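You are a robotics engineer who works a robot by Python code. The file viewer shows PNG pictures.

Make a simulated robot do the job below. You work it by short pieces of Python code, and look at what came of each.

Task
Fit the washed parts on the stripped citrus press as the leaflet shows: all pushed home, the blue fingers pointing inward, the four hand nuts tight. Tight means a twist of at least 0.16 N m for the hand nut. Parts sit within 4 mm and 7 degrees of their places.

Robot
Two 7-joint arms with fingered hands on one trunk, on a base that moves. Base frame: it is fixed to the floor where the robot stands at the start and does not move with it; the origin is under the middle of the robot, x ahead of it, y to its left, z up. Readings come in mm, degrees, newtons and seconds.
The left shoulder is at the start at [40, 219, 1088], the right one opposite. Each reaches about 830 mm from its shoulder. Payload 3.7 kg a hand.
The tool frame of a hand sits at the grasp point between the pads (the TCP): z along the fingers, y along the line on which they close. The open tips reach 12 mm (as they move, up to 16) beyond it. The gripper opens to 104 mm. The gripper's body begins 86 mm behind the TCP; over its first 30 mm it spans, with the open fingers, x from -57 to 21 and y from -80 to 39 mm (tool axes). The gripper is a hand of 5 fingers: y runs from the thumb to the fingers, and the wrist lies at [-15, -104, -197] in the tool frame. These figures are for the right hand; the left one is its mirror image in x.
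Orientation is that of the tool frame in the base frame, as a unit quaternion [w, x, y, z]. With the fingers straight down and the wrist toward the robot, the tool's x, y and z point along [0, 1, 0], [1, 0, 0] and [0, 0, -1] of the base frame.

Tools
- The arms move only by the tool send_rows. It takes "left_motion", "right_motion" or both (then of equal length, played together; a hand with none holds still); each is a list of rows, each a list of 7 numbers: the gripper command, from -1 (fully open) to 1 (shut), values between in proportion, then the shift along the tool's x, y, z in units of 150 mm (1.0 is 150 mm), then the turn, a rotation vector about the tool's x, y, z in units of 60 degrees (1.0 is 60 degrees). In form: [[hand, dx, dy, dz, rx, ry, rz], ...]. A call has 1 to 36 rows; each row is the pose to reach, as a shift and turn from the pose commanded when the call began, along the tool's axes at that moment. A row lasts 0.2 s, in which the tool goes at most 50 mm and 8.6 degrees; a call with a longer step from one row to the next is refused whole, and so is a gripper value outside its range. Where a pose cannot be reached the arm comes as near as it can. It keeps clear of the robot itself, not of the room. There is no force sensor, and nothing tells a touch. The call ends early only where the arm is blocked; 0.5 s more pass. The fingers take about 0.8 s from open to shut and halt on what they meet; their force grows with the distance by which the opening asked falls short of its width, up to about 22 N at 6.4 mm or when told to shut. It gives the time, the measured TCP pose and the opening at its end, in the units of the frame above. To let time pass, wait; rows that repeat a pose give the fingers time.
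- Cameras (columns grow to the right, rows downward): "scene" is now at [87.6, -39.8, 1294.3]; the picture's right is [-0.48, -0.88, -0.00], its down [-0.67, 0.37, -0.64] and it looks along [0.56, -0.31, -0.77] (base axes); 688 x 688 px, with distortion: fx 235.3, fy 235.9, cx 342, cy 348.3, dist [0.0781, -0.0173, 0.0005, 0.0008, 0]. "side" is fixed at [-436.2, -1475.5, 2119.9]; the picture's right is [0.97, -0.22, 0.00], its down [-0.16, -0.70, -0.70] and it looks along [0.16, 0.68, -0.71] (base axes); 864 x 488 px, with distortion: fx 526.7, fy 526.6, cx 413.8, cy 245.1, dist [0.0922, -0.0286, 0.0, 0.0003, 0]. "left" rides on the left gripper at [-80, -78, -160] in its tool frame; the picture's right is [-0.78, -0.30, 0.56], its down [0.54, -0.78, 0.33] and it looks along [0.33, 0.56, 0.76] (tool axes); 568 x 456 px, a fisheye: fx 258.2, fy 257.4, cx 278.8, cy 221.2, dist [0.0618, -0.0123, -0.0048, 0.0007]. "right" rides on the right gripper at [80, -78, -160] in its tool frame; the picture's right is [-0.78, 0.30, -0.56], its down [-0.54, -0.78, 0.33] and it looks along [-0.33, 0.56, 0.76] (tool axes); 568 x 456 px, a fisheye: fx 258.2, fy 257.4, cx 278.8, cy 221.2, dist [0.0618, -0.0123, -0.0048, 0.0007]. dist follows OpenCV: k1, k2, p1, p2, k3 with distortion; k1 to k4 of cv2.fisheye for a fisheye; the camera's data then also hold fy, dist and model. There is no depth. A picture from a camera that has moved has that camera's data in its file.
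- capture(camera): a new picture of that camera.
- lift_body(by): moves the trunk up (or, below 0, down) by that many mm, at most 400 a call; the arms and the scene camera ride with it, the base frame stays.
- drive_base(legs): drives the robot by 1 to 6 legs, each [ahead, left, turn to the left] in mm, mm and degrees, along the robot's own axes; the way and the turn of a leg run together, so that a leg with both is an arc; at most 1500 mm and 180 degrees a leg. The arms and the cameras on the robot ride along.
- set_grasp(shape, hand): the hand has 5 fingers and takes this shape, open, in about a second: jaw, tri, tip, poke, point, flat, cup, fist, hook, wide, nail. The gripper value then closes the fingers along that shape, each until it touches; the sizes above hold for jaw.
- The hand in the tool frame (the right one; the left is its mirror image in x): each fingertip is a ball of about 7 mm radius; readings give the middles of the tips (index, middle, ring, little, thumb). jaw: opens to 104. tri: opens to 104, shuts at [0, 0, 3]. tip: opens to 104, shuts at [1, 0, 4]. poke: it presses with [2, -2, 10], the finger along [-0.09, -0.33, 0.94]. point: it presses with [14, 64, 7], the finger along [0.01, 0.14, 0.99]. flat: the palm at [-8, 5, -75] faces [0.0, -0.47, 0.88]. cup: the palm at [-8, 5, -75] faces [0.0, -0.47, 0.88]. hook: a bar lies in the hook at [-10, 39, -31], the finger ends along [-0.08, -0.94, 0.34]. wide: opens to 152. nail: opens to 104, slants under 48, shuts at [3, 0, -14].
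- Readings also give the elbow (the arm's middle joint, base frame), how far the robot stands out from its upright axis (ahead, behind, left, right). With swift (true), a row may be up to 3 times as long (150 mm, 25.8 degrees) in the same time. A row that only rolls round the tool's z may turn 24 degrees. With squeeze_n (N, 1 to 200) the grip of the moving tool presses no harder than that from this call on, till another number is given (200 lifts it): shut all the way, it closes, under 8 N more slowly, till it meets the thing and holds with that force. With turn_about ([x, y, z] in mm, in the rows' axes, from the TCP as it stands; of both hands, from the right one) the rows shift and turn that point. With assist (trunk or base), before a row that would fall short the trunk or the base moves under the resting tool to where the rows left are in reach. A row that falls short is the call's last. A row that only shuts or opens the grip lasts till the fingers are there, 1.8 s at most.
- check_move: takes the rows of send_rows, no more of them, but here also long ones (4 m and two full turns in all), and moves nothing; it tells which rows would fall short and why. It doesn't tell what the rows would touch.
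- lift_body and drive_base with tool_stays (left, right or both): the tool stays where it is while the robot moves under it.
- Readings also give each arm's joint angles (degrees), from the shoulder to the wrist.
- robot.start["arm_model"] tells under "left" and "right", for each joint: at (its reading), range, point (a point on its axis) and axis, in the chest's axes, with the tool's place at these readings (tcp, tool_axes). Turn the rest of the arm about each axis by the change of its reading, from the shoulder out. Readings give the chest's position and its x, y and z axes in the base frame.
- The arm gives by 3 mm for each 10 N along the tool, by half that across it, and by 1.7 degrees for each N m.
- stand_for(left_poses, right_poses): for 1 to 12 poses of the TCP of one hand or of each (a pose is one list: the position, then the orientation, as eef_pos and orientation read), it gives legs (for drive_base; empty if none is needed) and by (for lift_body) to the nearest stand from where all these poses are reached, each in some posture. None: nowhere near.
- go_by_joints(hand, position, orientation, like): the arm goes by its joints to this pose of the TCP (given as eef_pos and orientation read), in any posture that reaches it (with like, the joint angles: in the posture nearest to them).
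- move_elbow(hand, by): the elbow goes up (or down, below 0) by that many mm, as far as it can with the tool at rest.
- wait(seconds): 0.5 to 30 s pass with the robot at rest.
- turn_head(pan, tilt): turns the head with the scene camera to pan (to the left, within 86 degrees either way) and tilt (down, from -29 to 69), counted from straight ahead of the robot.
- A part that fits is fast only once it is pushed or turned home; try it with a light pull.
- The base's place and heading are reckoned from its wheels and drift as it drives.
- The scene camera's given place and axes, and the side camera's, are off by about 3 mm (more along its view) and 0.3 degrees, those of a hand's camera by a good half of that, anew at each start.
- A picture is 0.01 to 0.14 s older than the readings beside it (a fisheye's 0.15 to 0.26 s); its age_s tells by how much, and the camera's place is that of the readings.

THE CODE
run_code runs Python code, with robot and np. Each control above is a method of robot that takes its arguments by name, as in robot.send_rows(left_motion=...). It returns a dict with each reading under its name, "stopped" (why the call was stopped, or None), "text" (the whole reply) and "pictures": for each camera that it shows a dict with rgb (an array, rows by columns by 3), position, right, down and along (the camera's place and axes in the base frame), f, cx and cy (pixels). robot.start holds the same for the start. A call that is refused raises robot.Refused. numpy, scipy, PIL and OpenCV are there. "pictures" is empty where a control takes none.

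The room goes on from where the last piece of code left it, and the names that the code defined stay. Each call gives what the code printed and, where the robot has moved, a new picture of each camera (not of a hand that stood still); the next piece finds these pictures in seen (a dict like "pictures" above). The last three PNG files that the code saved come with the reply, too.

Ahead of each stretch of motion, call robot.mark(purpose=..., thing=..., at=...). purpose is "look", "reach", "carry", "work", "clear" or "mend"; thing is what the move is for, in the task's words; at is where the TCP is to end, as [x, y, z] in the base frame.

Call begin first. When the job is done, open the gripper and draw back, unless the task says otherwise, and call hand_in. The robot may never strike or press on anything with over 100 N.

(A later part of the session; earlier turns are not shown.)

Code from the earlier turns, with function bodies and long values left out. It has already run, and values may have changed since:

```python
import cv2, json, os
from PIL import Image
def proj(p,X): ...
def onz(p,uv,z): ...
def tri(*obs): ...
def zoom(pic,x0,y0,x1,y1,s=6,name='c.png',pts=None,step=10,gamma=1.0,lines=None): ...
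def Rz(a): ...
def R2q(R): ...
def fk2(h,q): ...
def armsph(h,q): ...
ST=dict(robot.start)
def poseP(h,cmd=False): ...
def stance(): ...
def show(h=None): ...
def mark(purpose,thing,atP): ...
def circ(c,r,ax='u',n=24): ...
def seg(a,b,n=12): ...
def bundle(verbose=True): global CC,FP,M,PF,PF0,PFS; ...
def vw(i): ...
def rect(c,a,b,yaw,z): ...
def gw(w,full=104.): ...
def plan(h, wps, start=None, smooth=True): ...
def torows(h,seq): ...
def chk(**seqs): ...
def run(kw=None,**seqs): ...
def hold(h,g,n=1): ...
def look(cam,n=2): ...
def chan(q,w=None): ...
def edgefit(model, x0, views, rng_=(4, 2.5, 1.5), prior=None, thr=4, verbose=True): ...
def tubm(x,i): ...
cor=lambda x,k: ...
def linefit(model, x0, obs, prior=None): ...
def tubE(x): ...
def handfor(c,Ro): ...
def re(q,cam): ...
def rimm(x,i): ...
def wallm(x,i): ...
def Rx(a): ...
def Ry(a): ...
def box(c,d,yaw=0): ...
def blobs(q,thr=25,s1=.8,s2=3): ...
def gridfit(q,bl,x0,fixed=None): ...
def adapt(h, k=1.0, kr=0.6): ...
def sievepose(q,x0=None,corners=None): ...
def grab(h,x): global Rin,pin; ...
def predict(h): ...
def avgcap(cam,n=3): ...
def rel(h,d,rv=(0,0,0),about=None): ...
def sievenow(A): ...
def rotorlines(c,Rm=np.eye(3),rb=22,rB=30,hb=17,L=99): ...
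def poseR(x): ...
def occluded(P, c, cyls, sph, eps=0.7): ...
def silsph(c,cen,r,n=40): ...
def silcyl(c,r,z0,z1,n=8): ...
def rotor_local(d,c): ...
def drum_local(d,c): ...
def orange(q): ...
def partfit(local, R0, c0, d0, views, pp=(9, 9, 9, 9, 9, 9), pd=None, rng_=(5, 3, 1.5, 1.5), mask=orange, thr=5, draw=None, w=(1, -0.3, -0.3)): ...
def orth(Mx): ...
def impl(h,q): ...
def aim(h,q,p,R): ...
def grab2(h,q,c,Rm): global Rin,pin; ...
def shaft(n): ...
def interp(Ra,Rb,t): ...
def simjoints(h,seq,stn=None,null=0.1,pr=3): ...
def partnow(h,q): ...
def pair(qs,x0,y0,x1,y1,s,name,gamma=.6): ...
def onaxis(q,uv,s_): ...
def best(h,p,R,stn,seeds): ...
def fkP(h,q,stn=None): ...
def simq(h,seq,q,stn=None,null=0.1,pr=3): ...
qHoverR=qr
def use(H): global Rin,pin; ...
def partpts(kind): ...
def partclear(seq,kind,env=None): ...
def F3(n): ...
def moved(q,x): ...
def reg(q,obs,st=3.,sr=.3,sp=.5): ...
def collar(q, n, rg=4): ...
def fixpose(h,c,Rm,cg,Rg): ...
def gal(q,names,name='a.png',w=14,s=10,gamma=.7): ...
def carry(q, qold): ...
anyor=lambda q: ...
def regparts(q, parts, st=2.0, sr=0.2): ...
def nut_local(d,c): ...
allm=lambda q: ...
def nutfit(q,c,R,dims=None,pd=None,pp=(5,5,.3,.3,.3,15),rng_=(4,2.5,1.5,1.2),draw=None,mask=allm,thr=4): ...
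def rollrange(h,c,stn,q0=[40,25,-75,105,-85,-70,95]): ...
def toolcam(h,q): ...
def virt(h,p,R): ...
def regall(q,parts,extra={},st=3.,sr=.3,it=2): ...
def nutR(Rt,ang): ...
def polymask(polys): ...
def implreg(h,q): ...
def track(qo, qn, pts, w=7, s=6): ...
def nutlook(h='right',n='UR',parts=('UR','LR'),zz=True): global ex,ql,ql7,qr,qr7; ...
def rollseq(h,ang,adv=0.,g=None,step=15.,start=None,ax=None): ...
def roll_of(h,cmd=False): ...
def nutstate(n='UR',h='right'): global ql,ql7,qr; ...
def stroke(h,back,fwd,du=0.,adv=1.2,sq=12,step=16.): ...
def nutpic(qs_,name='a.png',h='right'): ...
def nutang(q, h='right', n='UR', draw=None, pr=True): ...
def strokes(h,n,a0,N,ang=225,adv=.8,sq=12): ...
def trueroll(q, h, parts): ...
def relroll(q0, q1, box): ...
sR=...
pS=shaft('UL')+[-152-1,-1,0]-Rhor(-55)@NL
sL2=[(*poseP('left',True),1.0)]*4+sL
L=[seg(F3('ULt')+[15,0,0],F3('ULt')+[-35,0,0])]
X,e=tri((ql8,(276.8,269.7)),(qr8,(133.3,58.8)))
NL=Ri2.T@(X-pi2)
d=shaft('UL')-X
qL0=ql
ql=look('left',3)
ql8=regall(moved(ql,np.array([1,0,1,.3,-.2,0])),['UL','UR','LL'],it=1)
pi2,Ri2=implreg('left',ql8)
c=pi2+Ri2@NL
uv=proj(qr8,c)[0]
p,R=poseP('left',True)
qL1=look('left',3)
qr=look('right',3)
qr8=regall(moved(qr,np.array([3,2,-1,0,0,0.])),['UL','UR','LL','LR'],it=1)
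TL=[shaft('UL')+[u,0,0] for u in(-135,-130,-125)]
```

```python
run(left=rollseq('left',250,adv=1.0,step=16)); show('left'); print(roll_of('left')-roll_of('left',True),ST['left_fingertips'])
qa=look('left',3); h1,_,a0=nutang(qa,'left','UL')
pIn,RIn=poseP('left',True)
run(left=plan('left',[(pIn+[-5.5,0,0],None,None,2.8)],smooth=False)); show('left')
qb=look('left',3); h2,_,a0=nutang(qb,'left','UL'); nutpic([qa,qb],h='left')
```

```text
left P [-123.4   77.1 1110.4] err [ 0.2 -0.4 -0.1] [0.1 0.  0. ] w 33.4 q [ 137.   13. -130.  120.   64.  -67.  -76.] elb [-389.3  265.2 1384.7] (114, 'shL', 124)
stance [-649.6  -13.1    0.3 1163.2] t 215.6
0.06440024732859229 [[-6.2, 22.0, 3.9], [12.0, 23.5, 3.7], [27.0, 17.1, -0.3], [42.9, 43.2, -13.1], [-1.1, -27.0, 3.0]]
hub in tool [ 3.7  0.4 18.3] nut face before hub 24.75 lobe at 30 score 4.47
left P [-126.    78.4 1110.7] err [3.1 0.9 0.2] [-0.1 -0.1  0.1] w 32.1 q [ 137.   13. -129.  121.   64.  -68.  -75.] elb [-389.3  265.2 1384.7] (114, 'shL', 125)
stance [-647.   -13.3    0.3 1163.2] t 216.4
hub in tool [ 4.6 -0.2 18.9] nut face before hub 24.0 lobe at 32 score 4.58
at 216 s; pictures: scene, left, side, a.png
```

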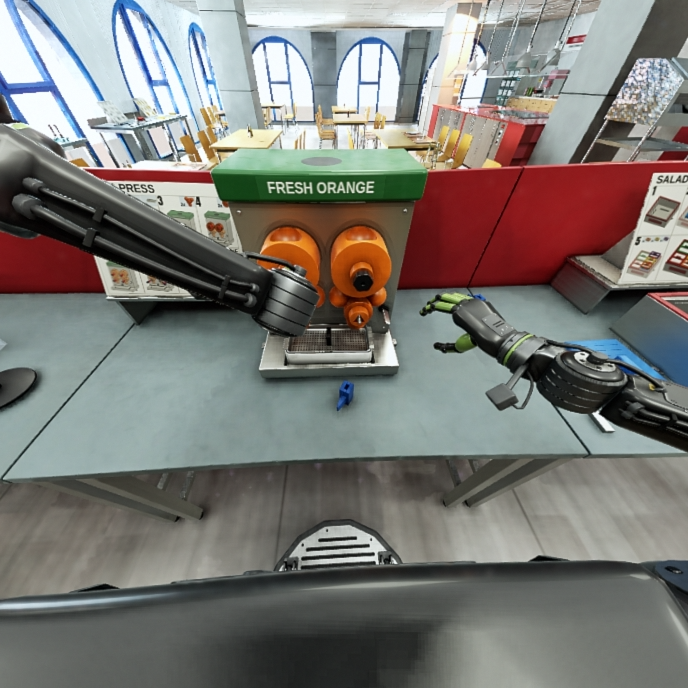

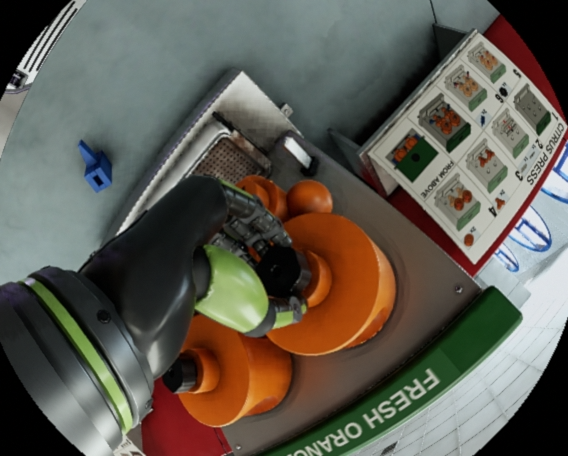

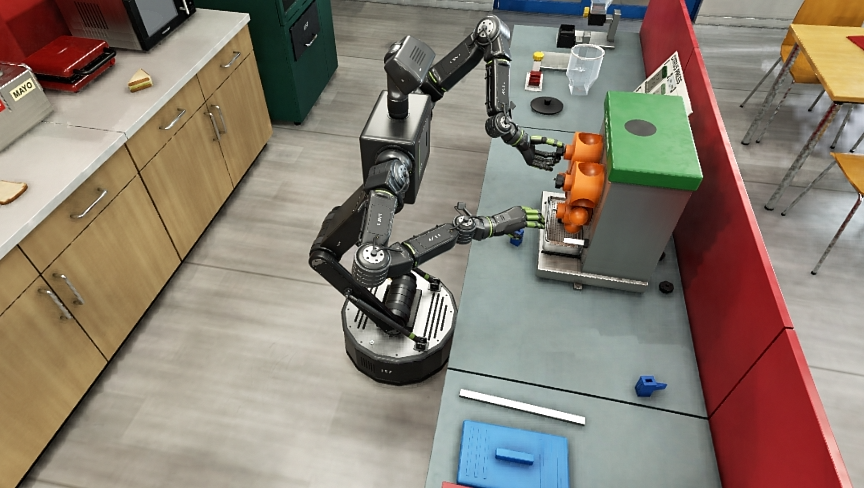

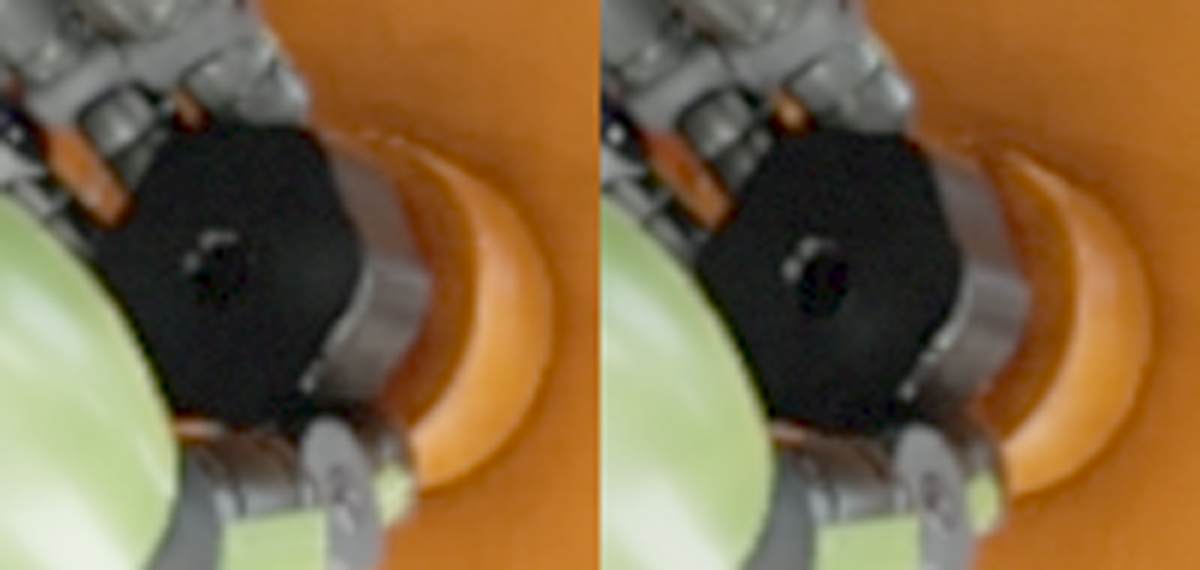

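```python
stroke('left',250,250,du=3.2,adv=1.0,step=19); qc=look('left',3); _,_,a=nutang(qc,'left','UL'); dev=(a-a0-250+30)%60-30; print('slip',dev); Q=[qc]; a0=a
if abs(dev)<10:
    Q2,a0=strokes('left','UL',a0,2,ang=250,adv=1.0); Q+=Q2
nutpic(Q,h='left')
HND='left'
for q in Q: print(relroll(qb,q,[(20,20,540,170),(400,170,560,430)]))
```

```text
left P [-122.6   77.7 1111. ] err [2.2 0.1 0.5] [ 0.3 -0.1 -0.2] w 32.9 q [ 136.   14. -129.  121.   64.  -68.  -76.] elb [-386.7  268.  1381.1] (116, 'shL', 124)
stance [-648.8  -14.8    0.3 1162.3] t 225.6
roll lag 0.33 [[-6.2, 23.0, 4.2], [12.0, 23.5, 3.7], [27.0, 17.1, -0.3], [43.0, 19.5, -11.8], [0.2, -26.6, 3.3]]
hub in tool [ 3.4  0.6 17.3] nut face before hub 24.25 lobe at 42 score 4.62
slip 0
left P [-122.5   77.6 1110.9] err [1.4 0.1 0.4] [ 0.5 -0.2 -0.4] w 33.8 q [ 136.   14. -129.  121.   63.  -69.  -77.] elb [-386.1  270.4 1378.4] (116, 'shL', 124)
stance [-648.8  -14.3    0.3 1162.8] t 234.4
roll lag 0.48 [[-4.5, 23.4, 3.8], [12.1, 21.7, 4.0], [27.2, 17.7, 1.3], [43.2, 20.7, -11.9], [0.2, -26.6, 3.3]]
hub in tool [ 3.9  0.9 17.2] nut face before hub 22.25 lobe at 48 score 4.56
   slip -4
left P [-121.    78.1 1110. ] err [ 1.9  0.6 -0.5] [ 0.7 -0.1  0. ] w 31.6 q [ 135.   14. -128.  120.   63.  -70.  -77.] elb [-384.2  272.3 1376.7] (117, 'shL', 122)
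stance [-648.9  -14.9    0.3 1162.1] t 243.1
roll lag 0.74 [[-5.4, 22.2, 4.4], [10.9, 20.0, 3.9], [27.5, 17.7, 1.3], [43.5, 17.9, -11.3], [0.6, -28.5, 3.3]]
hub in tool [ 3.5  0.1 15.9] nut face before hub 21.75 lobe at 52 score 4.38
   slip -6
([0.16, 0.4, -1.29], 200)
([0.34, 0.38, 0.21], 200)
([-0.17, 0.23, -2.87], 199)
at 243 s; pictures: scene, side, a.png
```

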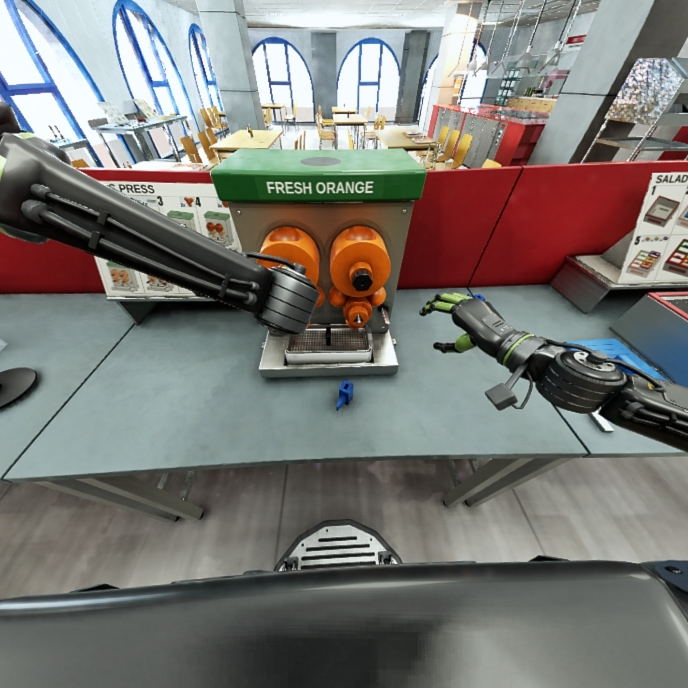

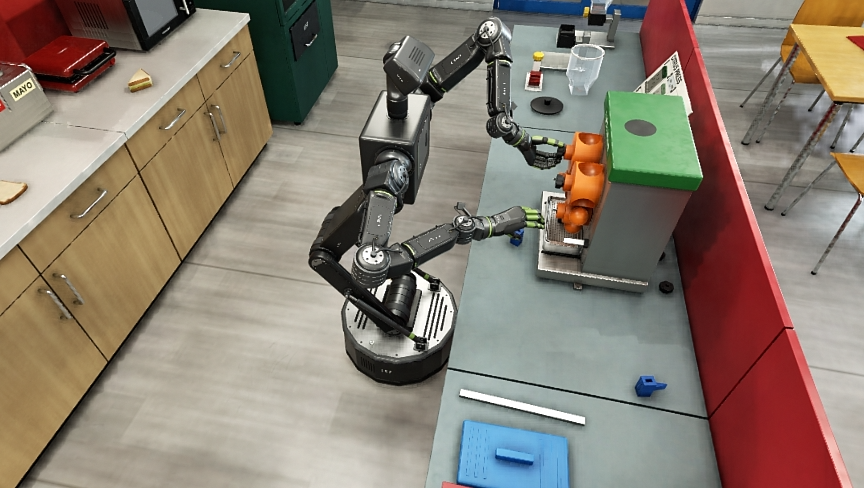

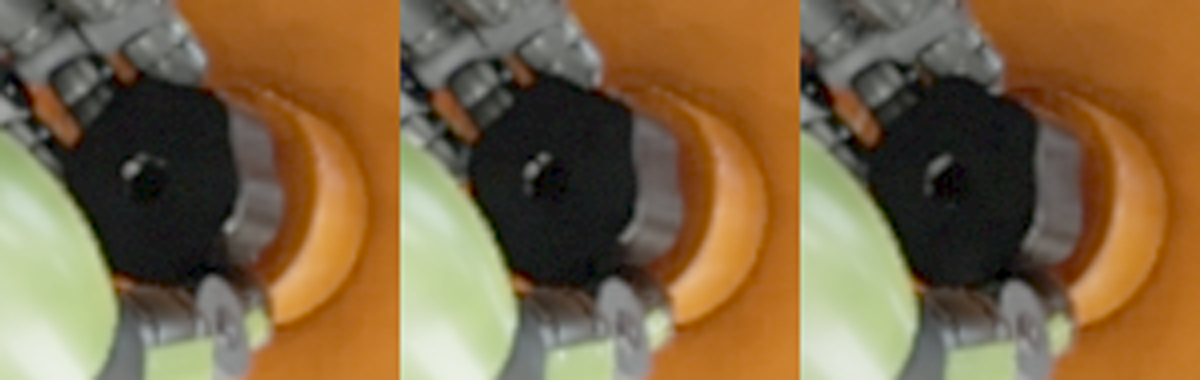

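```python
def finish(h,n,a0,back,first,steps,adv=.5,sq=12):
    out=[]; stroke(h,back,first,adv=adv,sq=sq,step=19.); q=look(h,3); out.append(q); _,_,a=nutang(q,h,n); dev=(a-a0-back+30)%60-30; print('   slip',dev); aref=a0+back
    for s in steps:
        if abs(dev)>11: break
        run(**{h:rollseq(h,s,adv=.1,step=14)}); q=look(h,3); out.append(q); _,_,a=nutang(q,h,n); dev=(a-aref+30)%60-30
        print('   roll',round(roll_of(h,True)),'lag',round(roll_of(h)-roll_of(h,True),2),'slip',dev,ST[h+'_fingertips'])
    return out,a
Q,a=finish('left','UL',54,250,130,[40,40,40])
nutpic(Q,h='left')
```

```text
left P [-121.    75.5 1109.4] err [1.4 2.8 0.5] [ 0. -0.  0.] w 32.4 q [ 68.  54. -79. 129. -27. -37.  20.] elb [-424.7  453.3 1088.7] (186, 'shL', 124)
stance [-648.6  -13.2    0.3 1164.3] t 250.5
roll lag 0.03 [[-6.1, 23.1, 3.9], [12.2, 23.7, 4.3], [27.0, 18.6, -0.1], [42.4, 18.2, -12.9], [-3.5, -25.6, 3.3]]
hub in tool [ 3.2  0.  15.7] nut face before hub 24.5 lobe at 46 score 2.87
   slip -18
at 251 s; pictures: scene, left, side, a.png
```

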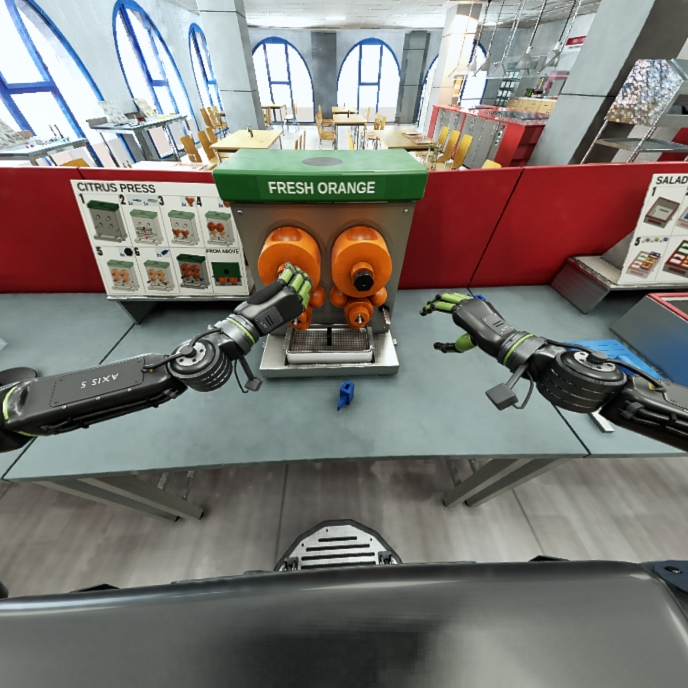

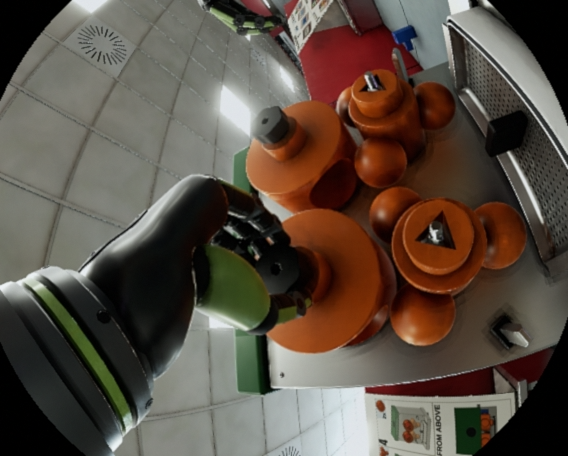

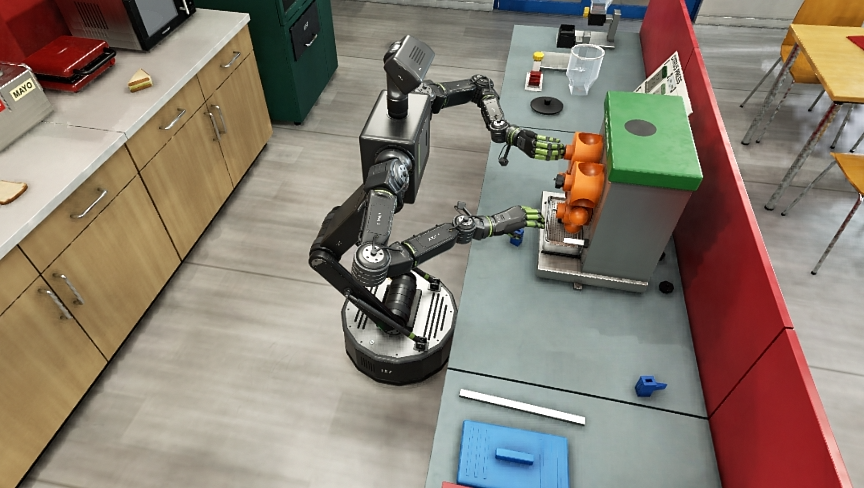

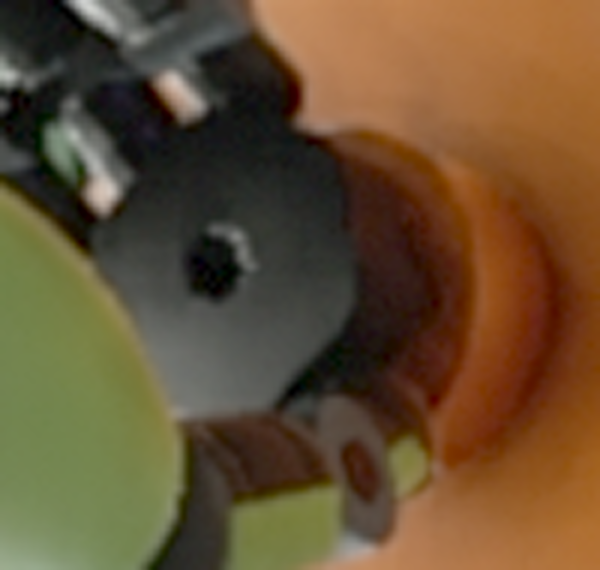

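```python
qA=Q[-1]; qrA=look('right',3)
run(left=rollseq('left',30,adv=0,step=12)); show('left'); print(roll_of('left')-roll_of('left',True),ST['left_fingertips'])
qB=look('left',3); nutang(qB,'left','UL'); nutpic([qA,qB],h='left'); qrB=look('right',3)
print([trueroll(q,'left',['UL','LL','LR']) for q in(qA,qB)],roll_of('left',True))
im=np.concatenate([q['rgb'][35:100,110:180] for q in(qrA,qrB)],1); Image.fromarray(cv2.resize((255*(im/255.)**.5).astype(np.uint8),None,fx=8,fy=8,interpolation=cv2.INTER_CUBIC)).save('b.png')
```

```text
left P [-120.4   76.8 1104. ] err [ 2.   2.7 -4.2] [-0.2  0.3 -0. ] w 31.2 q [  96.   53. -100.  130.    6.  -40.  -13.] elb [-411.4  452.6 1179.1] (186, 'shL', 120)
stance [-646.2  -12.6    0.3 1162.2] t 251.8
-0.17607644426333025 [[-5.7, 20.2, 4.3], [10.8, 23.4, 4.2], [27.0, 18.6, -0.1], [42.4, 18.2, -12.9], [-6.7, -22.1, 2.2]]
hub in tool [10.3 -0.  15.7] nut face before hub 23.75 lobe at 8 score 2.62
[np.float64(74.74), np.float64(104.48)] 105.00000000000001
at 252 s; pictures: scene, left, side, a.png, b.png
```

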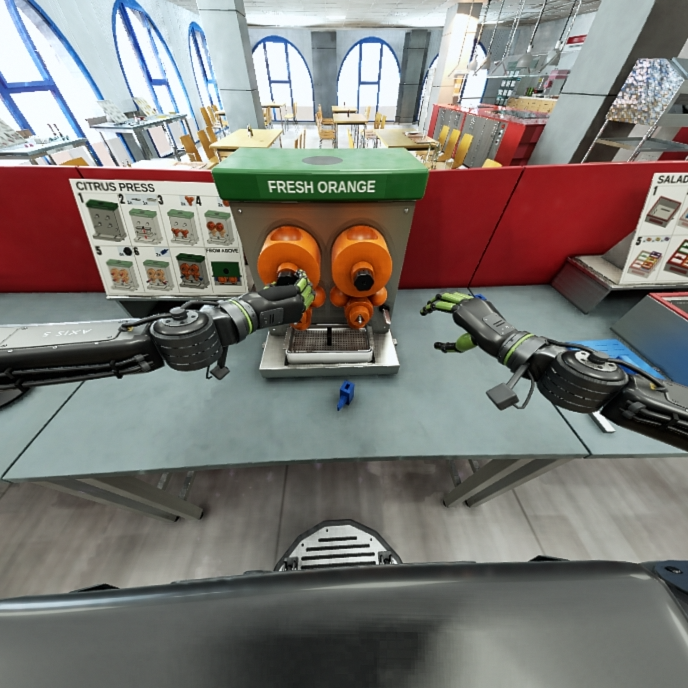

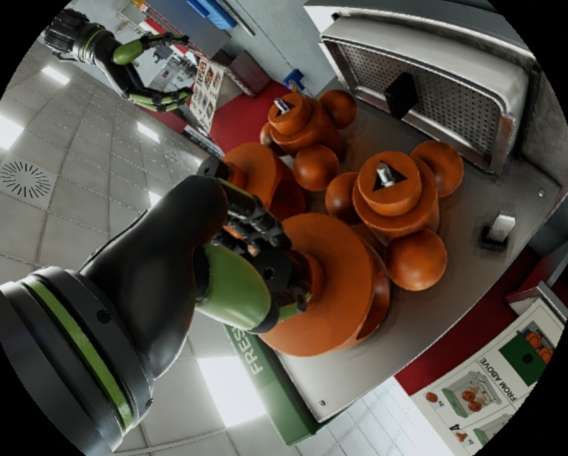

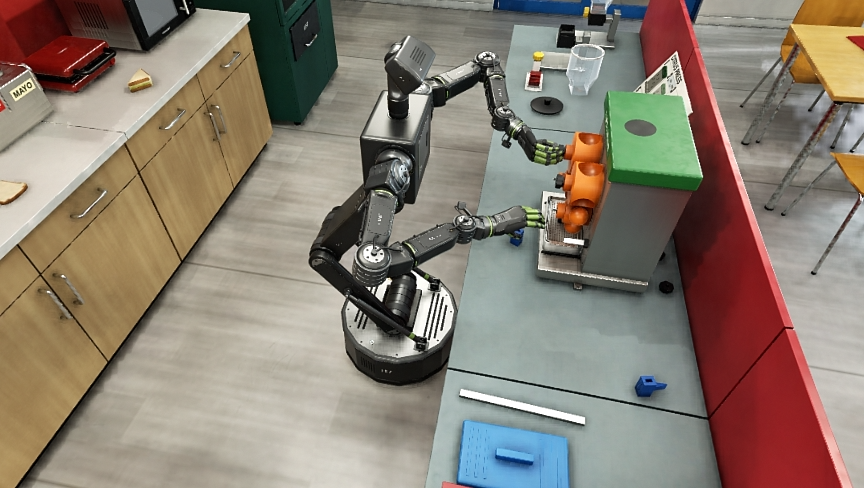

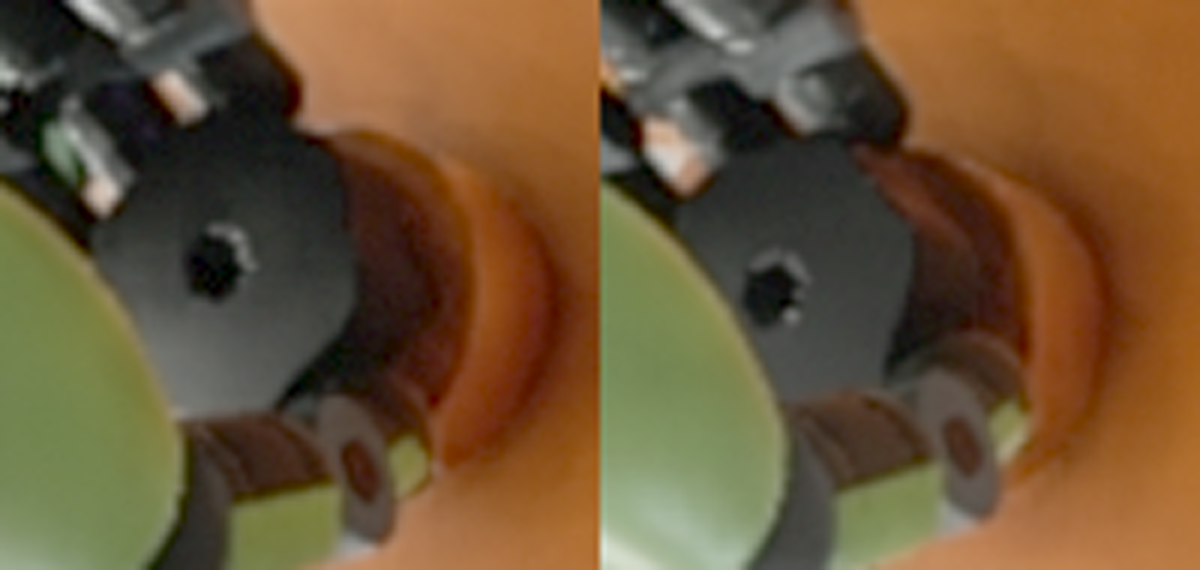

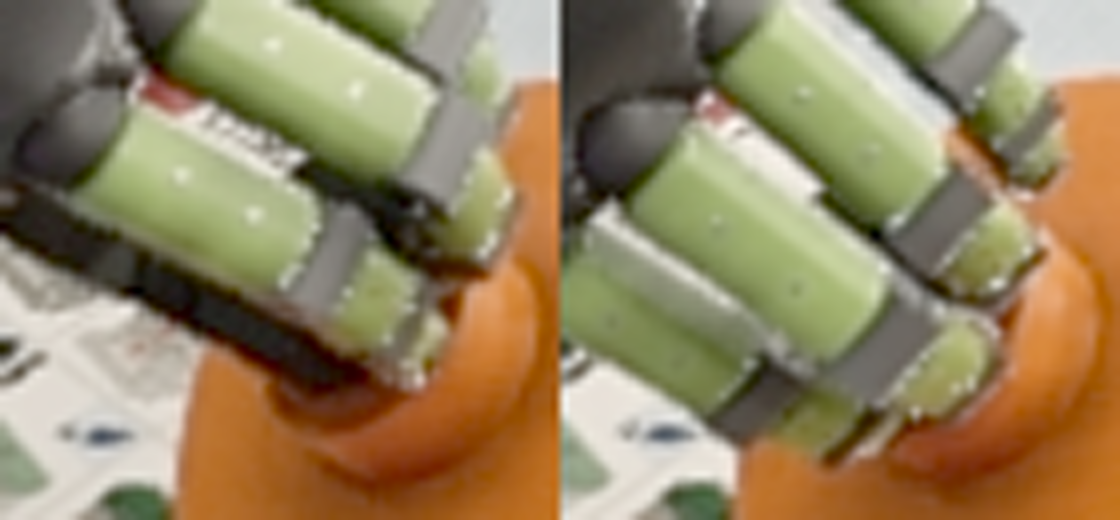

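```python
q=np.array(ST['right_joint angles'],float); p,R,pts,axs=fk2('right',q)
print('j7 axis in tool',np.round(R.T@axs[6],3).tolist(),'j6',np.round(R.T@axs[5],3).tolist(),[np.round(R.T@(a-p)).tolist() for a in pts[4:]])
qs=look('scene',3); qd=look('side',4)
print('legs',[np.round(onz(qs,u,0)).tolist() for u in((447,501),(466,505),(183,515),(200,516))])
zoom(qs,380,430,640,560,4,'a.png',gamma=.7); zoom(qd,630,220,720,320,10,'b.png',gamma=.7,step=5); zoom(qHoverR,30,80,110,190,9,'c.png',gamma=.6,step=5)
```

```text
j7 axis in tool [0.0, 0.602, 0.799] j6 [-0.078, 0.796, -0.6] [[-88.0, -220.0, -342.0], [-15.0, -104.0, -197.0], [-15.0, -71.0, -153.0]]
legs [[-300.0, -543.0, 0.0], [-317.0, -627.0, 0.0], [-302.0, 708.0, 0.0], [-311.0, 630.0, 0.0]]
at 252 s; pictures: a.png, b.png, c.png
```

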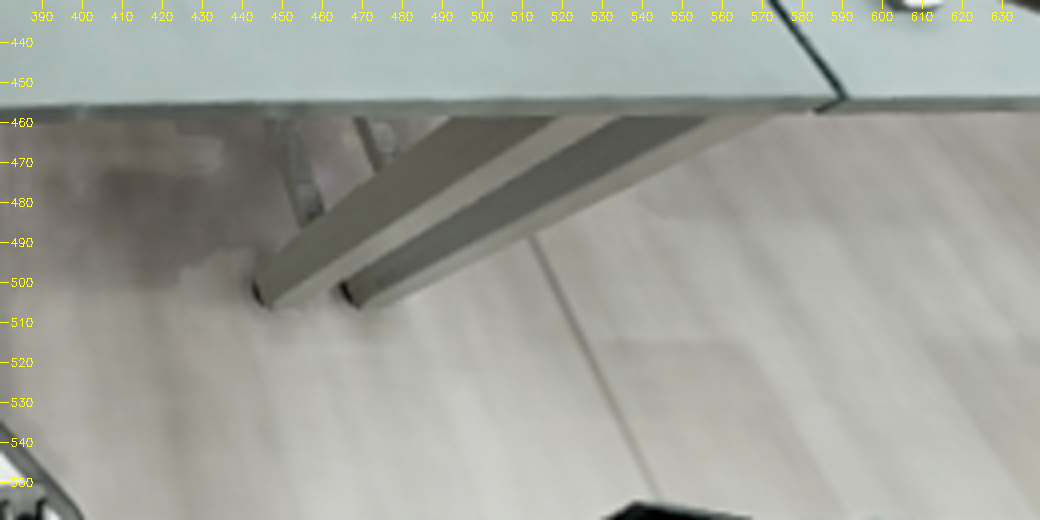

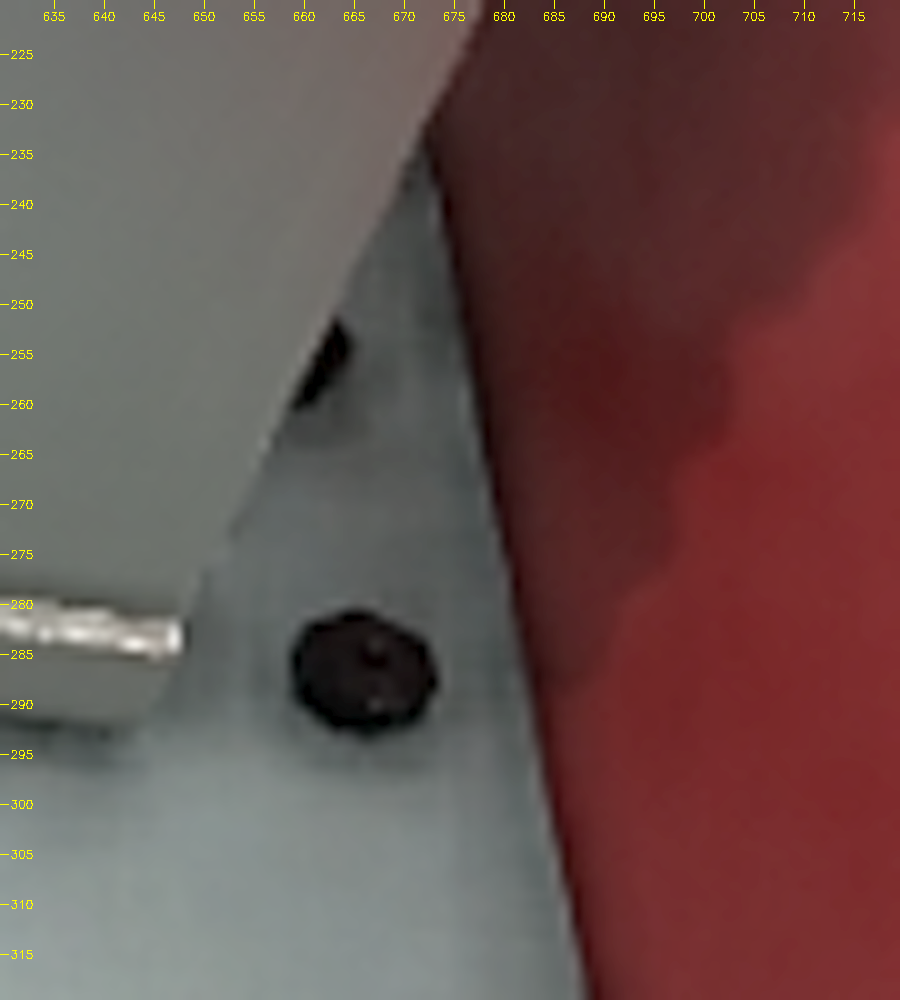

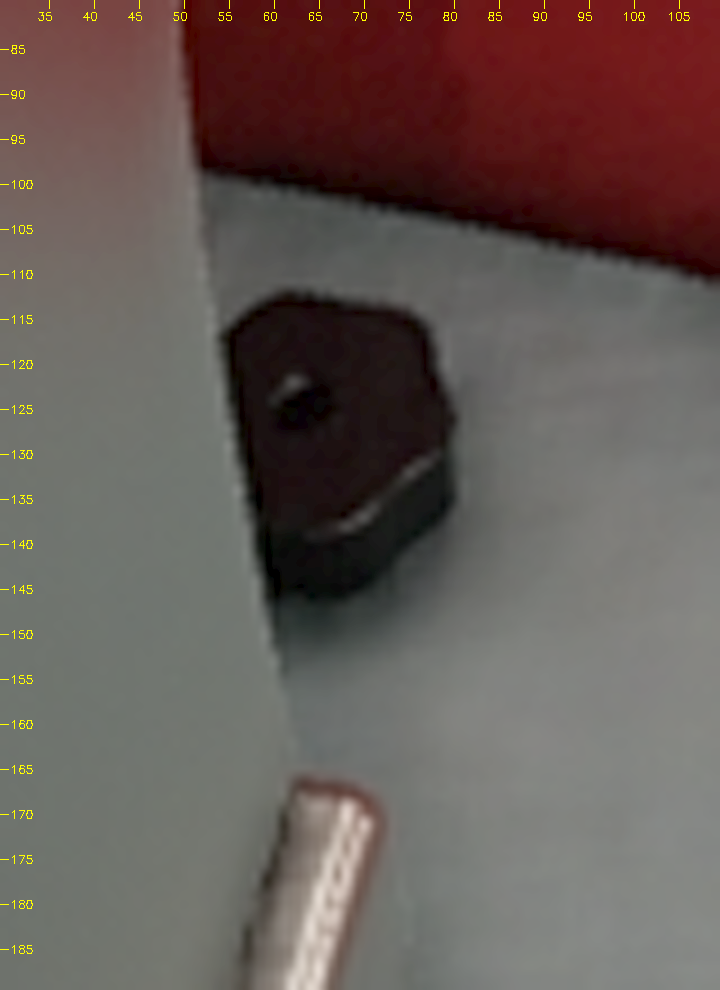

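```python
qh=moved(qHoverR,np.array([2,3,-1,0,0,0.]))
print('nut3',onz(qh,(63,124),821),onz(qd,(667,285),821),'wall',onz(qh,(52,98.5),799.3),onz(qh,(110,110),799.3),onz(qd,(688.5,320),799.3),onz(qd,(678,265),799.3),'plate corner',onz(qh,(72,169),847),onz(qd,(647.5,284),847))
print('nut4 edge',onz(qd,(665,254.5),821),onz(qd,(663.3,251.3),821),onz(qd,(659.5,260),807))
AF=np.array([0,.602,.799]); NF=np.array([0,-.799,.602]); WT=np.array([-15,-104,-197.])
def fl(s,n,x): return WT+s*AF+n*NF+np.array([x,0,0.])
def handsph(shape,w=60):
    S_=[(*fl(s,0,0),r) for s,r in((35,38),(55,36),(75,32),(95,30))]
    S_+=[(*fl(s,-22,x),17) for s in(125,150,175) for x in(-24,0,22)]+[(*fl(115,5,15),22)]
    S_+=[(84,-83,-168,24)]+[(*fl(40,-15,x),10) for x in(45,65)]
    if shape=='jaw':
        y=w/2+7.5
        for x,dz in((6,0),(-11,0),(-28,-4),(-44,-17)):
            S_+=[(x,y,4+dz,7.5),(x,y+9,-10+dz,8),(x,y+17,-28+dz,9),(x,35+y*.3,-55+dz*.5,10)]
        S_+=[(0,-y,3,7.5),(0,-y-6,-15,9),(0,-y-10,-35,10),(0,-52,-65,19),(2,-50,-90,19)]
    return np.array(S_)
def bodysph(h,q,shape='jaw',w=60):
    p,R,pts,axs=fk2(h,q); A=armsph(h,q)[:-2]; Hs=handsph(shape,w)*[1 if h=='right' else -1,1,1,1]
    return np.r_[A,np.c_[Hs[:,:3]@R.T+p,Hs[:,3]]]
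def toW(S_,stn): return np.c_[S_[:,:3]@Rz(stn[2]).T+[stn[0],stn[1],stn[3]],S_[:,3]]
def drawsph(q,h,name,shape='jaw',w=60,sc=None):
    qq=np.array(ST[h+'_joint angles'],float); S_=toW(bodysph(h,qq,shape,w),stance()); p,R=fkP(h,qq); pm,Rm=poseP(h); S_[:,:3]=(S_[:,:3]-p)@R@Rm.T+pm
    Ls=[silsph(q['position'],s[:3],s[3],20) for s in S_[10:]]; Ls=[np.r_[l,l[:1]] for l in Ls]; uv=proj(q,np.concatenate(Ls)); lo=uv.min(0)-8; hi=uv.max(0)+8
    zoom(q,lo[0],lo[1],hi[0],hi[1],sc or max(1,int(1200/(hi-lo).max())),name,lines=Ls,gamma=.6)
drawsph(qs,'right','a.png'); drawsph(qd,'right','b.png'); drawsph(qB,'right','c.png')
```

```text
nut3 [ 268.2 -162.5  821. ] [ 268.8 -162.4  821. ] wall [ 321.7 -121.9  799.3] [ 323.3 -207.6  799.3] [ 322.5 -272.4  799.3] [322.6 -44.  799.3] plate corner [ 199.1 -199.8  847. ] [ 201.1 -195.2  847. ]
nut4 edge [278.1 -25.5 821. ] [274.4 -11.2 821. ] [263.9 -40.7 807. ]
at 252 s; pictures: a.png, b.png, c.png
```

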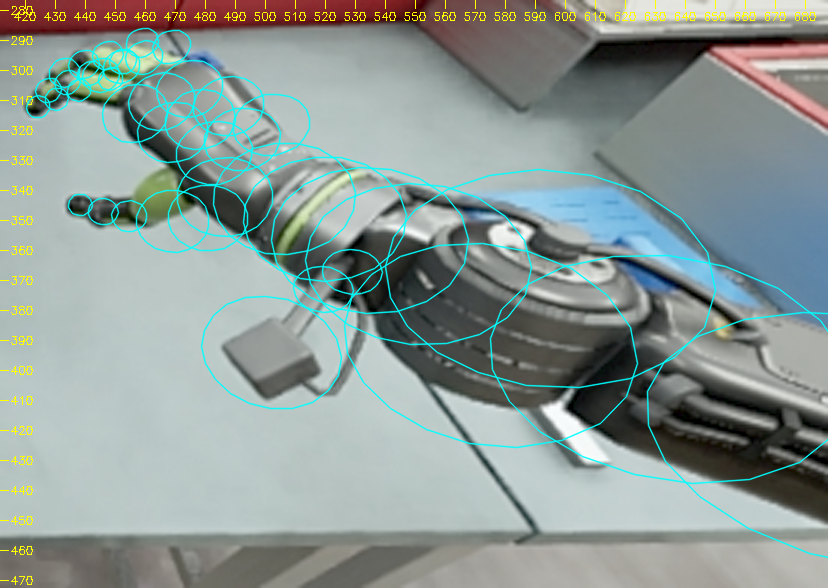

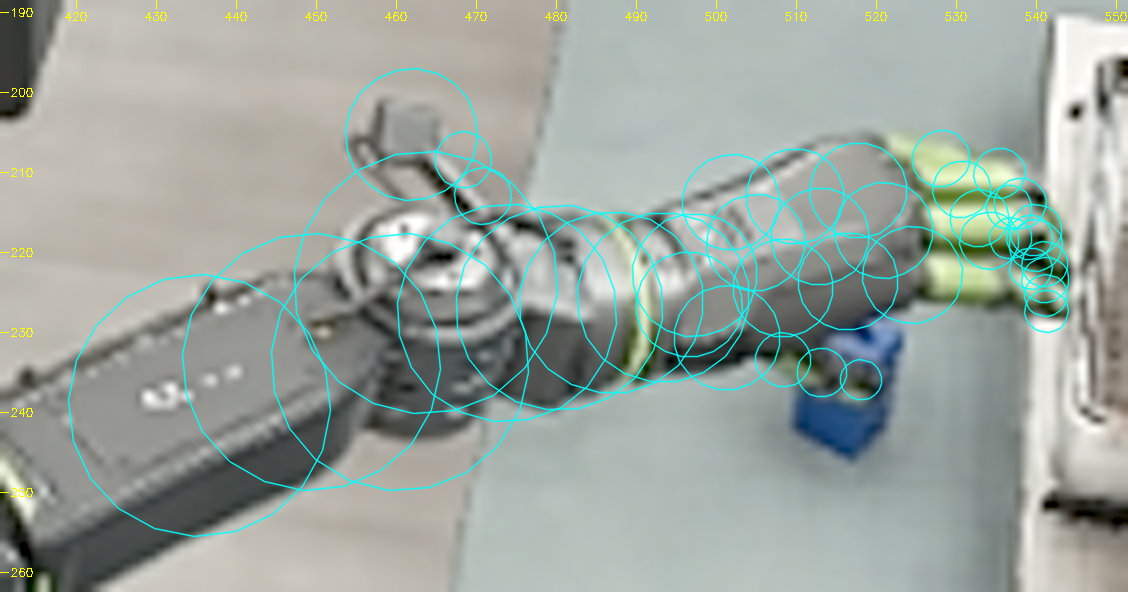

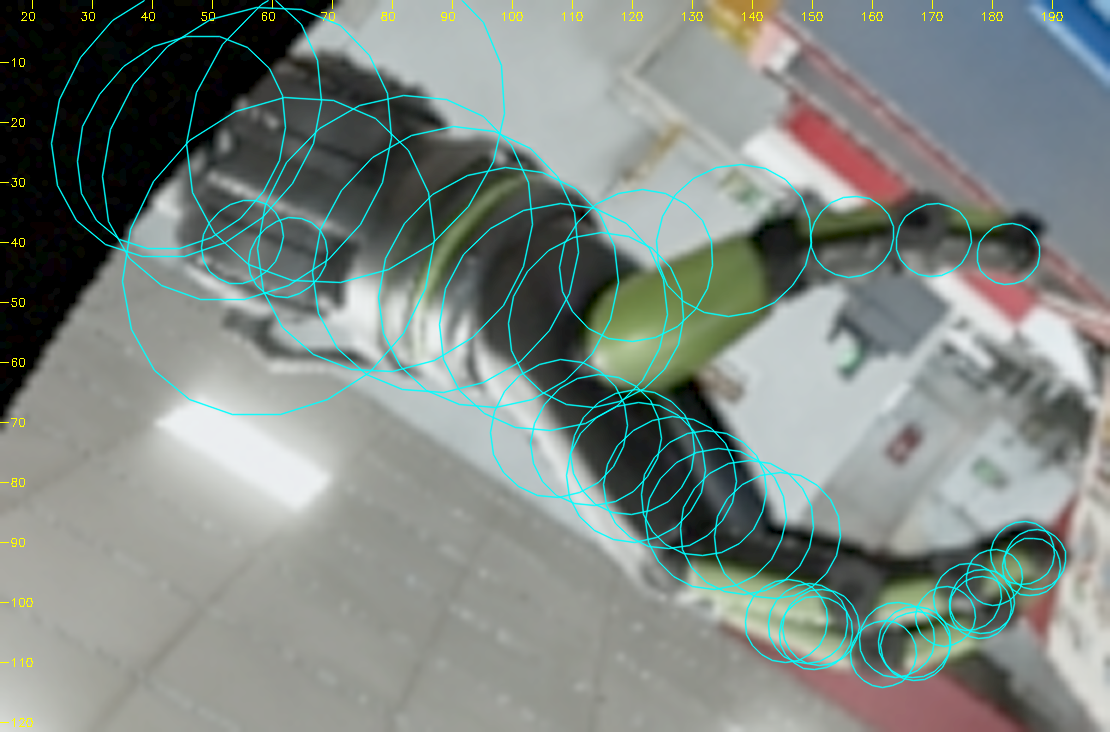

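```python
s0=stance(); print(s0)
def loc2P(x,y,z,s=None):
    s=stance() if s is None else s; return Rz(s[2])@np.array([x,y,0.])+[s[0],s[1],z]
Ls=[]
for z in(600,700,760,800,900,1000): Ls.append(seg(loc2P(-350,-100,z),loc2P(150,-100,z)))
for x in(-300,-200,-100,0,100): Ls.append(seg(loc2P(x,-100,600),loc2P(x,-100,1000)))
Ls.append(circ(loc2P(0,0,200),270,'z',48)); Ls.append(circ(loc2P(0,0,30),270,'z',48))
zoom(qd,290,80,480,400,4,'a.png',lines=Ls,gamma=.6)
print(robot.start['text'][:2500])
```

```text
[-646.2  -12.6    0.3 1162.2]
time: 0.0
left_eef_pos: [355.5, -55.0, 1254.4]
left_orientation: [0.0, 0.707, 0.707, 0.0]
left_width: 103.7
left_shape: jaw
left_fingertips: [[-6.0, 57.9, 2.5], [11.1, 59.2, 3.7], [27.6, 59.9, -0.7], [43.1, 57.4, -18.3], [0.2, -58.9, 2.4]]
left_joint angles: [139.8, 5.6, -76.2, 80.2, 100.5, -106.7, 77.7]
left_elbow: [239.8, 232.6, 1333.1]
right_eef_pos: [290.3, -397.2, 1321.4]
right_orientation: [0.0, 0.708, 0.707, 0.0]
right_width: 103.7
right_shape: jaw
right_fingertips: [[6.4, 58.4, 3.2], [-10.8, 58.6, 3.9], [-28.0, 58.7, 0.0], [-43.0, 57.2, -19.4], [-0.5, -58.7, 1.7]]
right_joint angles: [15.4, 130.2, 33.0, 79.9, -54.1, 100.5, -167.7]
right_elbow: [0.2, -455.1, 1296.4]
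trunk travel left (down, up): [-325.0, 146.0]
robot x, y, heading: [-3.2, 3.8, 0.2]
stands out: [432.0, 388.0, 295.0, 531.0]
chest position: [-0.7, -1.8, 1087.5]
chest axes: [[1.0, 0.0, -0.0001], [0.0, 1.0, 0.0019], [0.0001, -0.0019, 1.0]]
head pan, tilt: [-28.9, 49.9]
at 252 s; pictures: a.png
```

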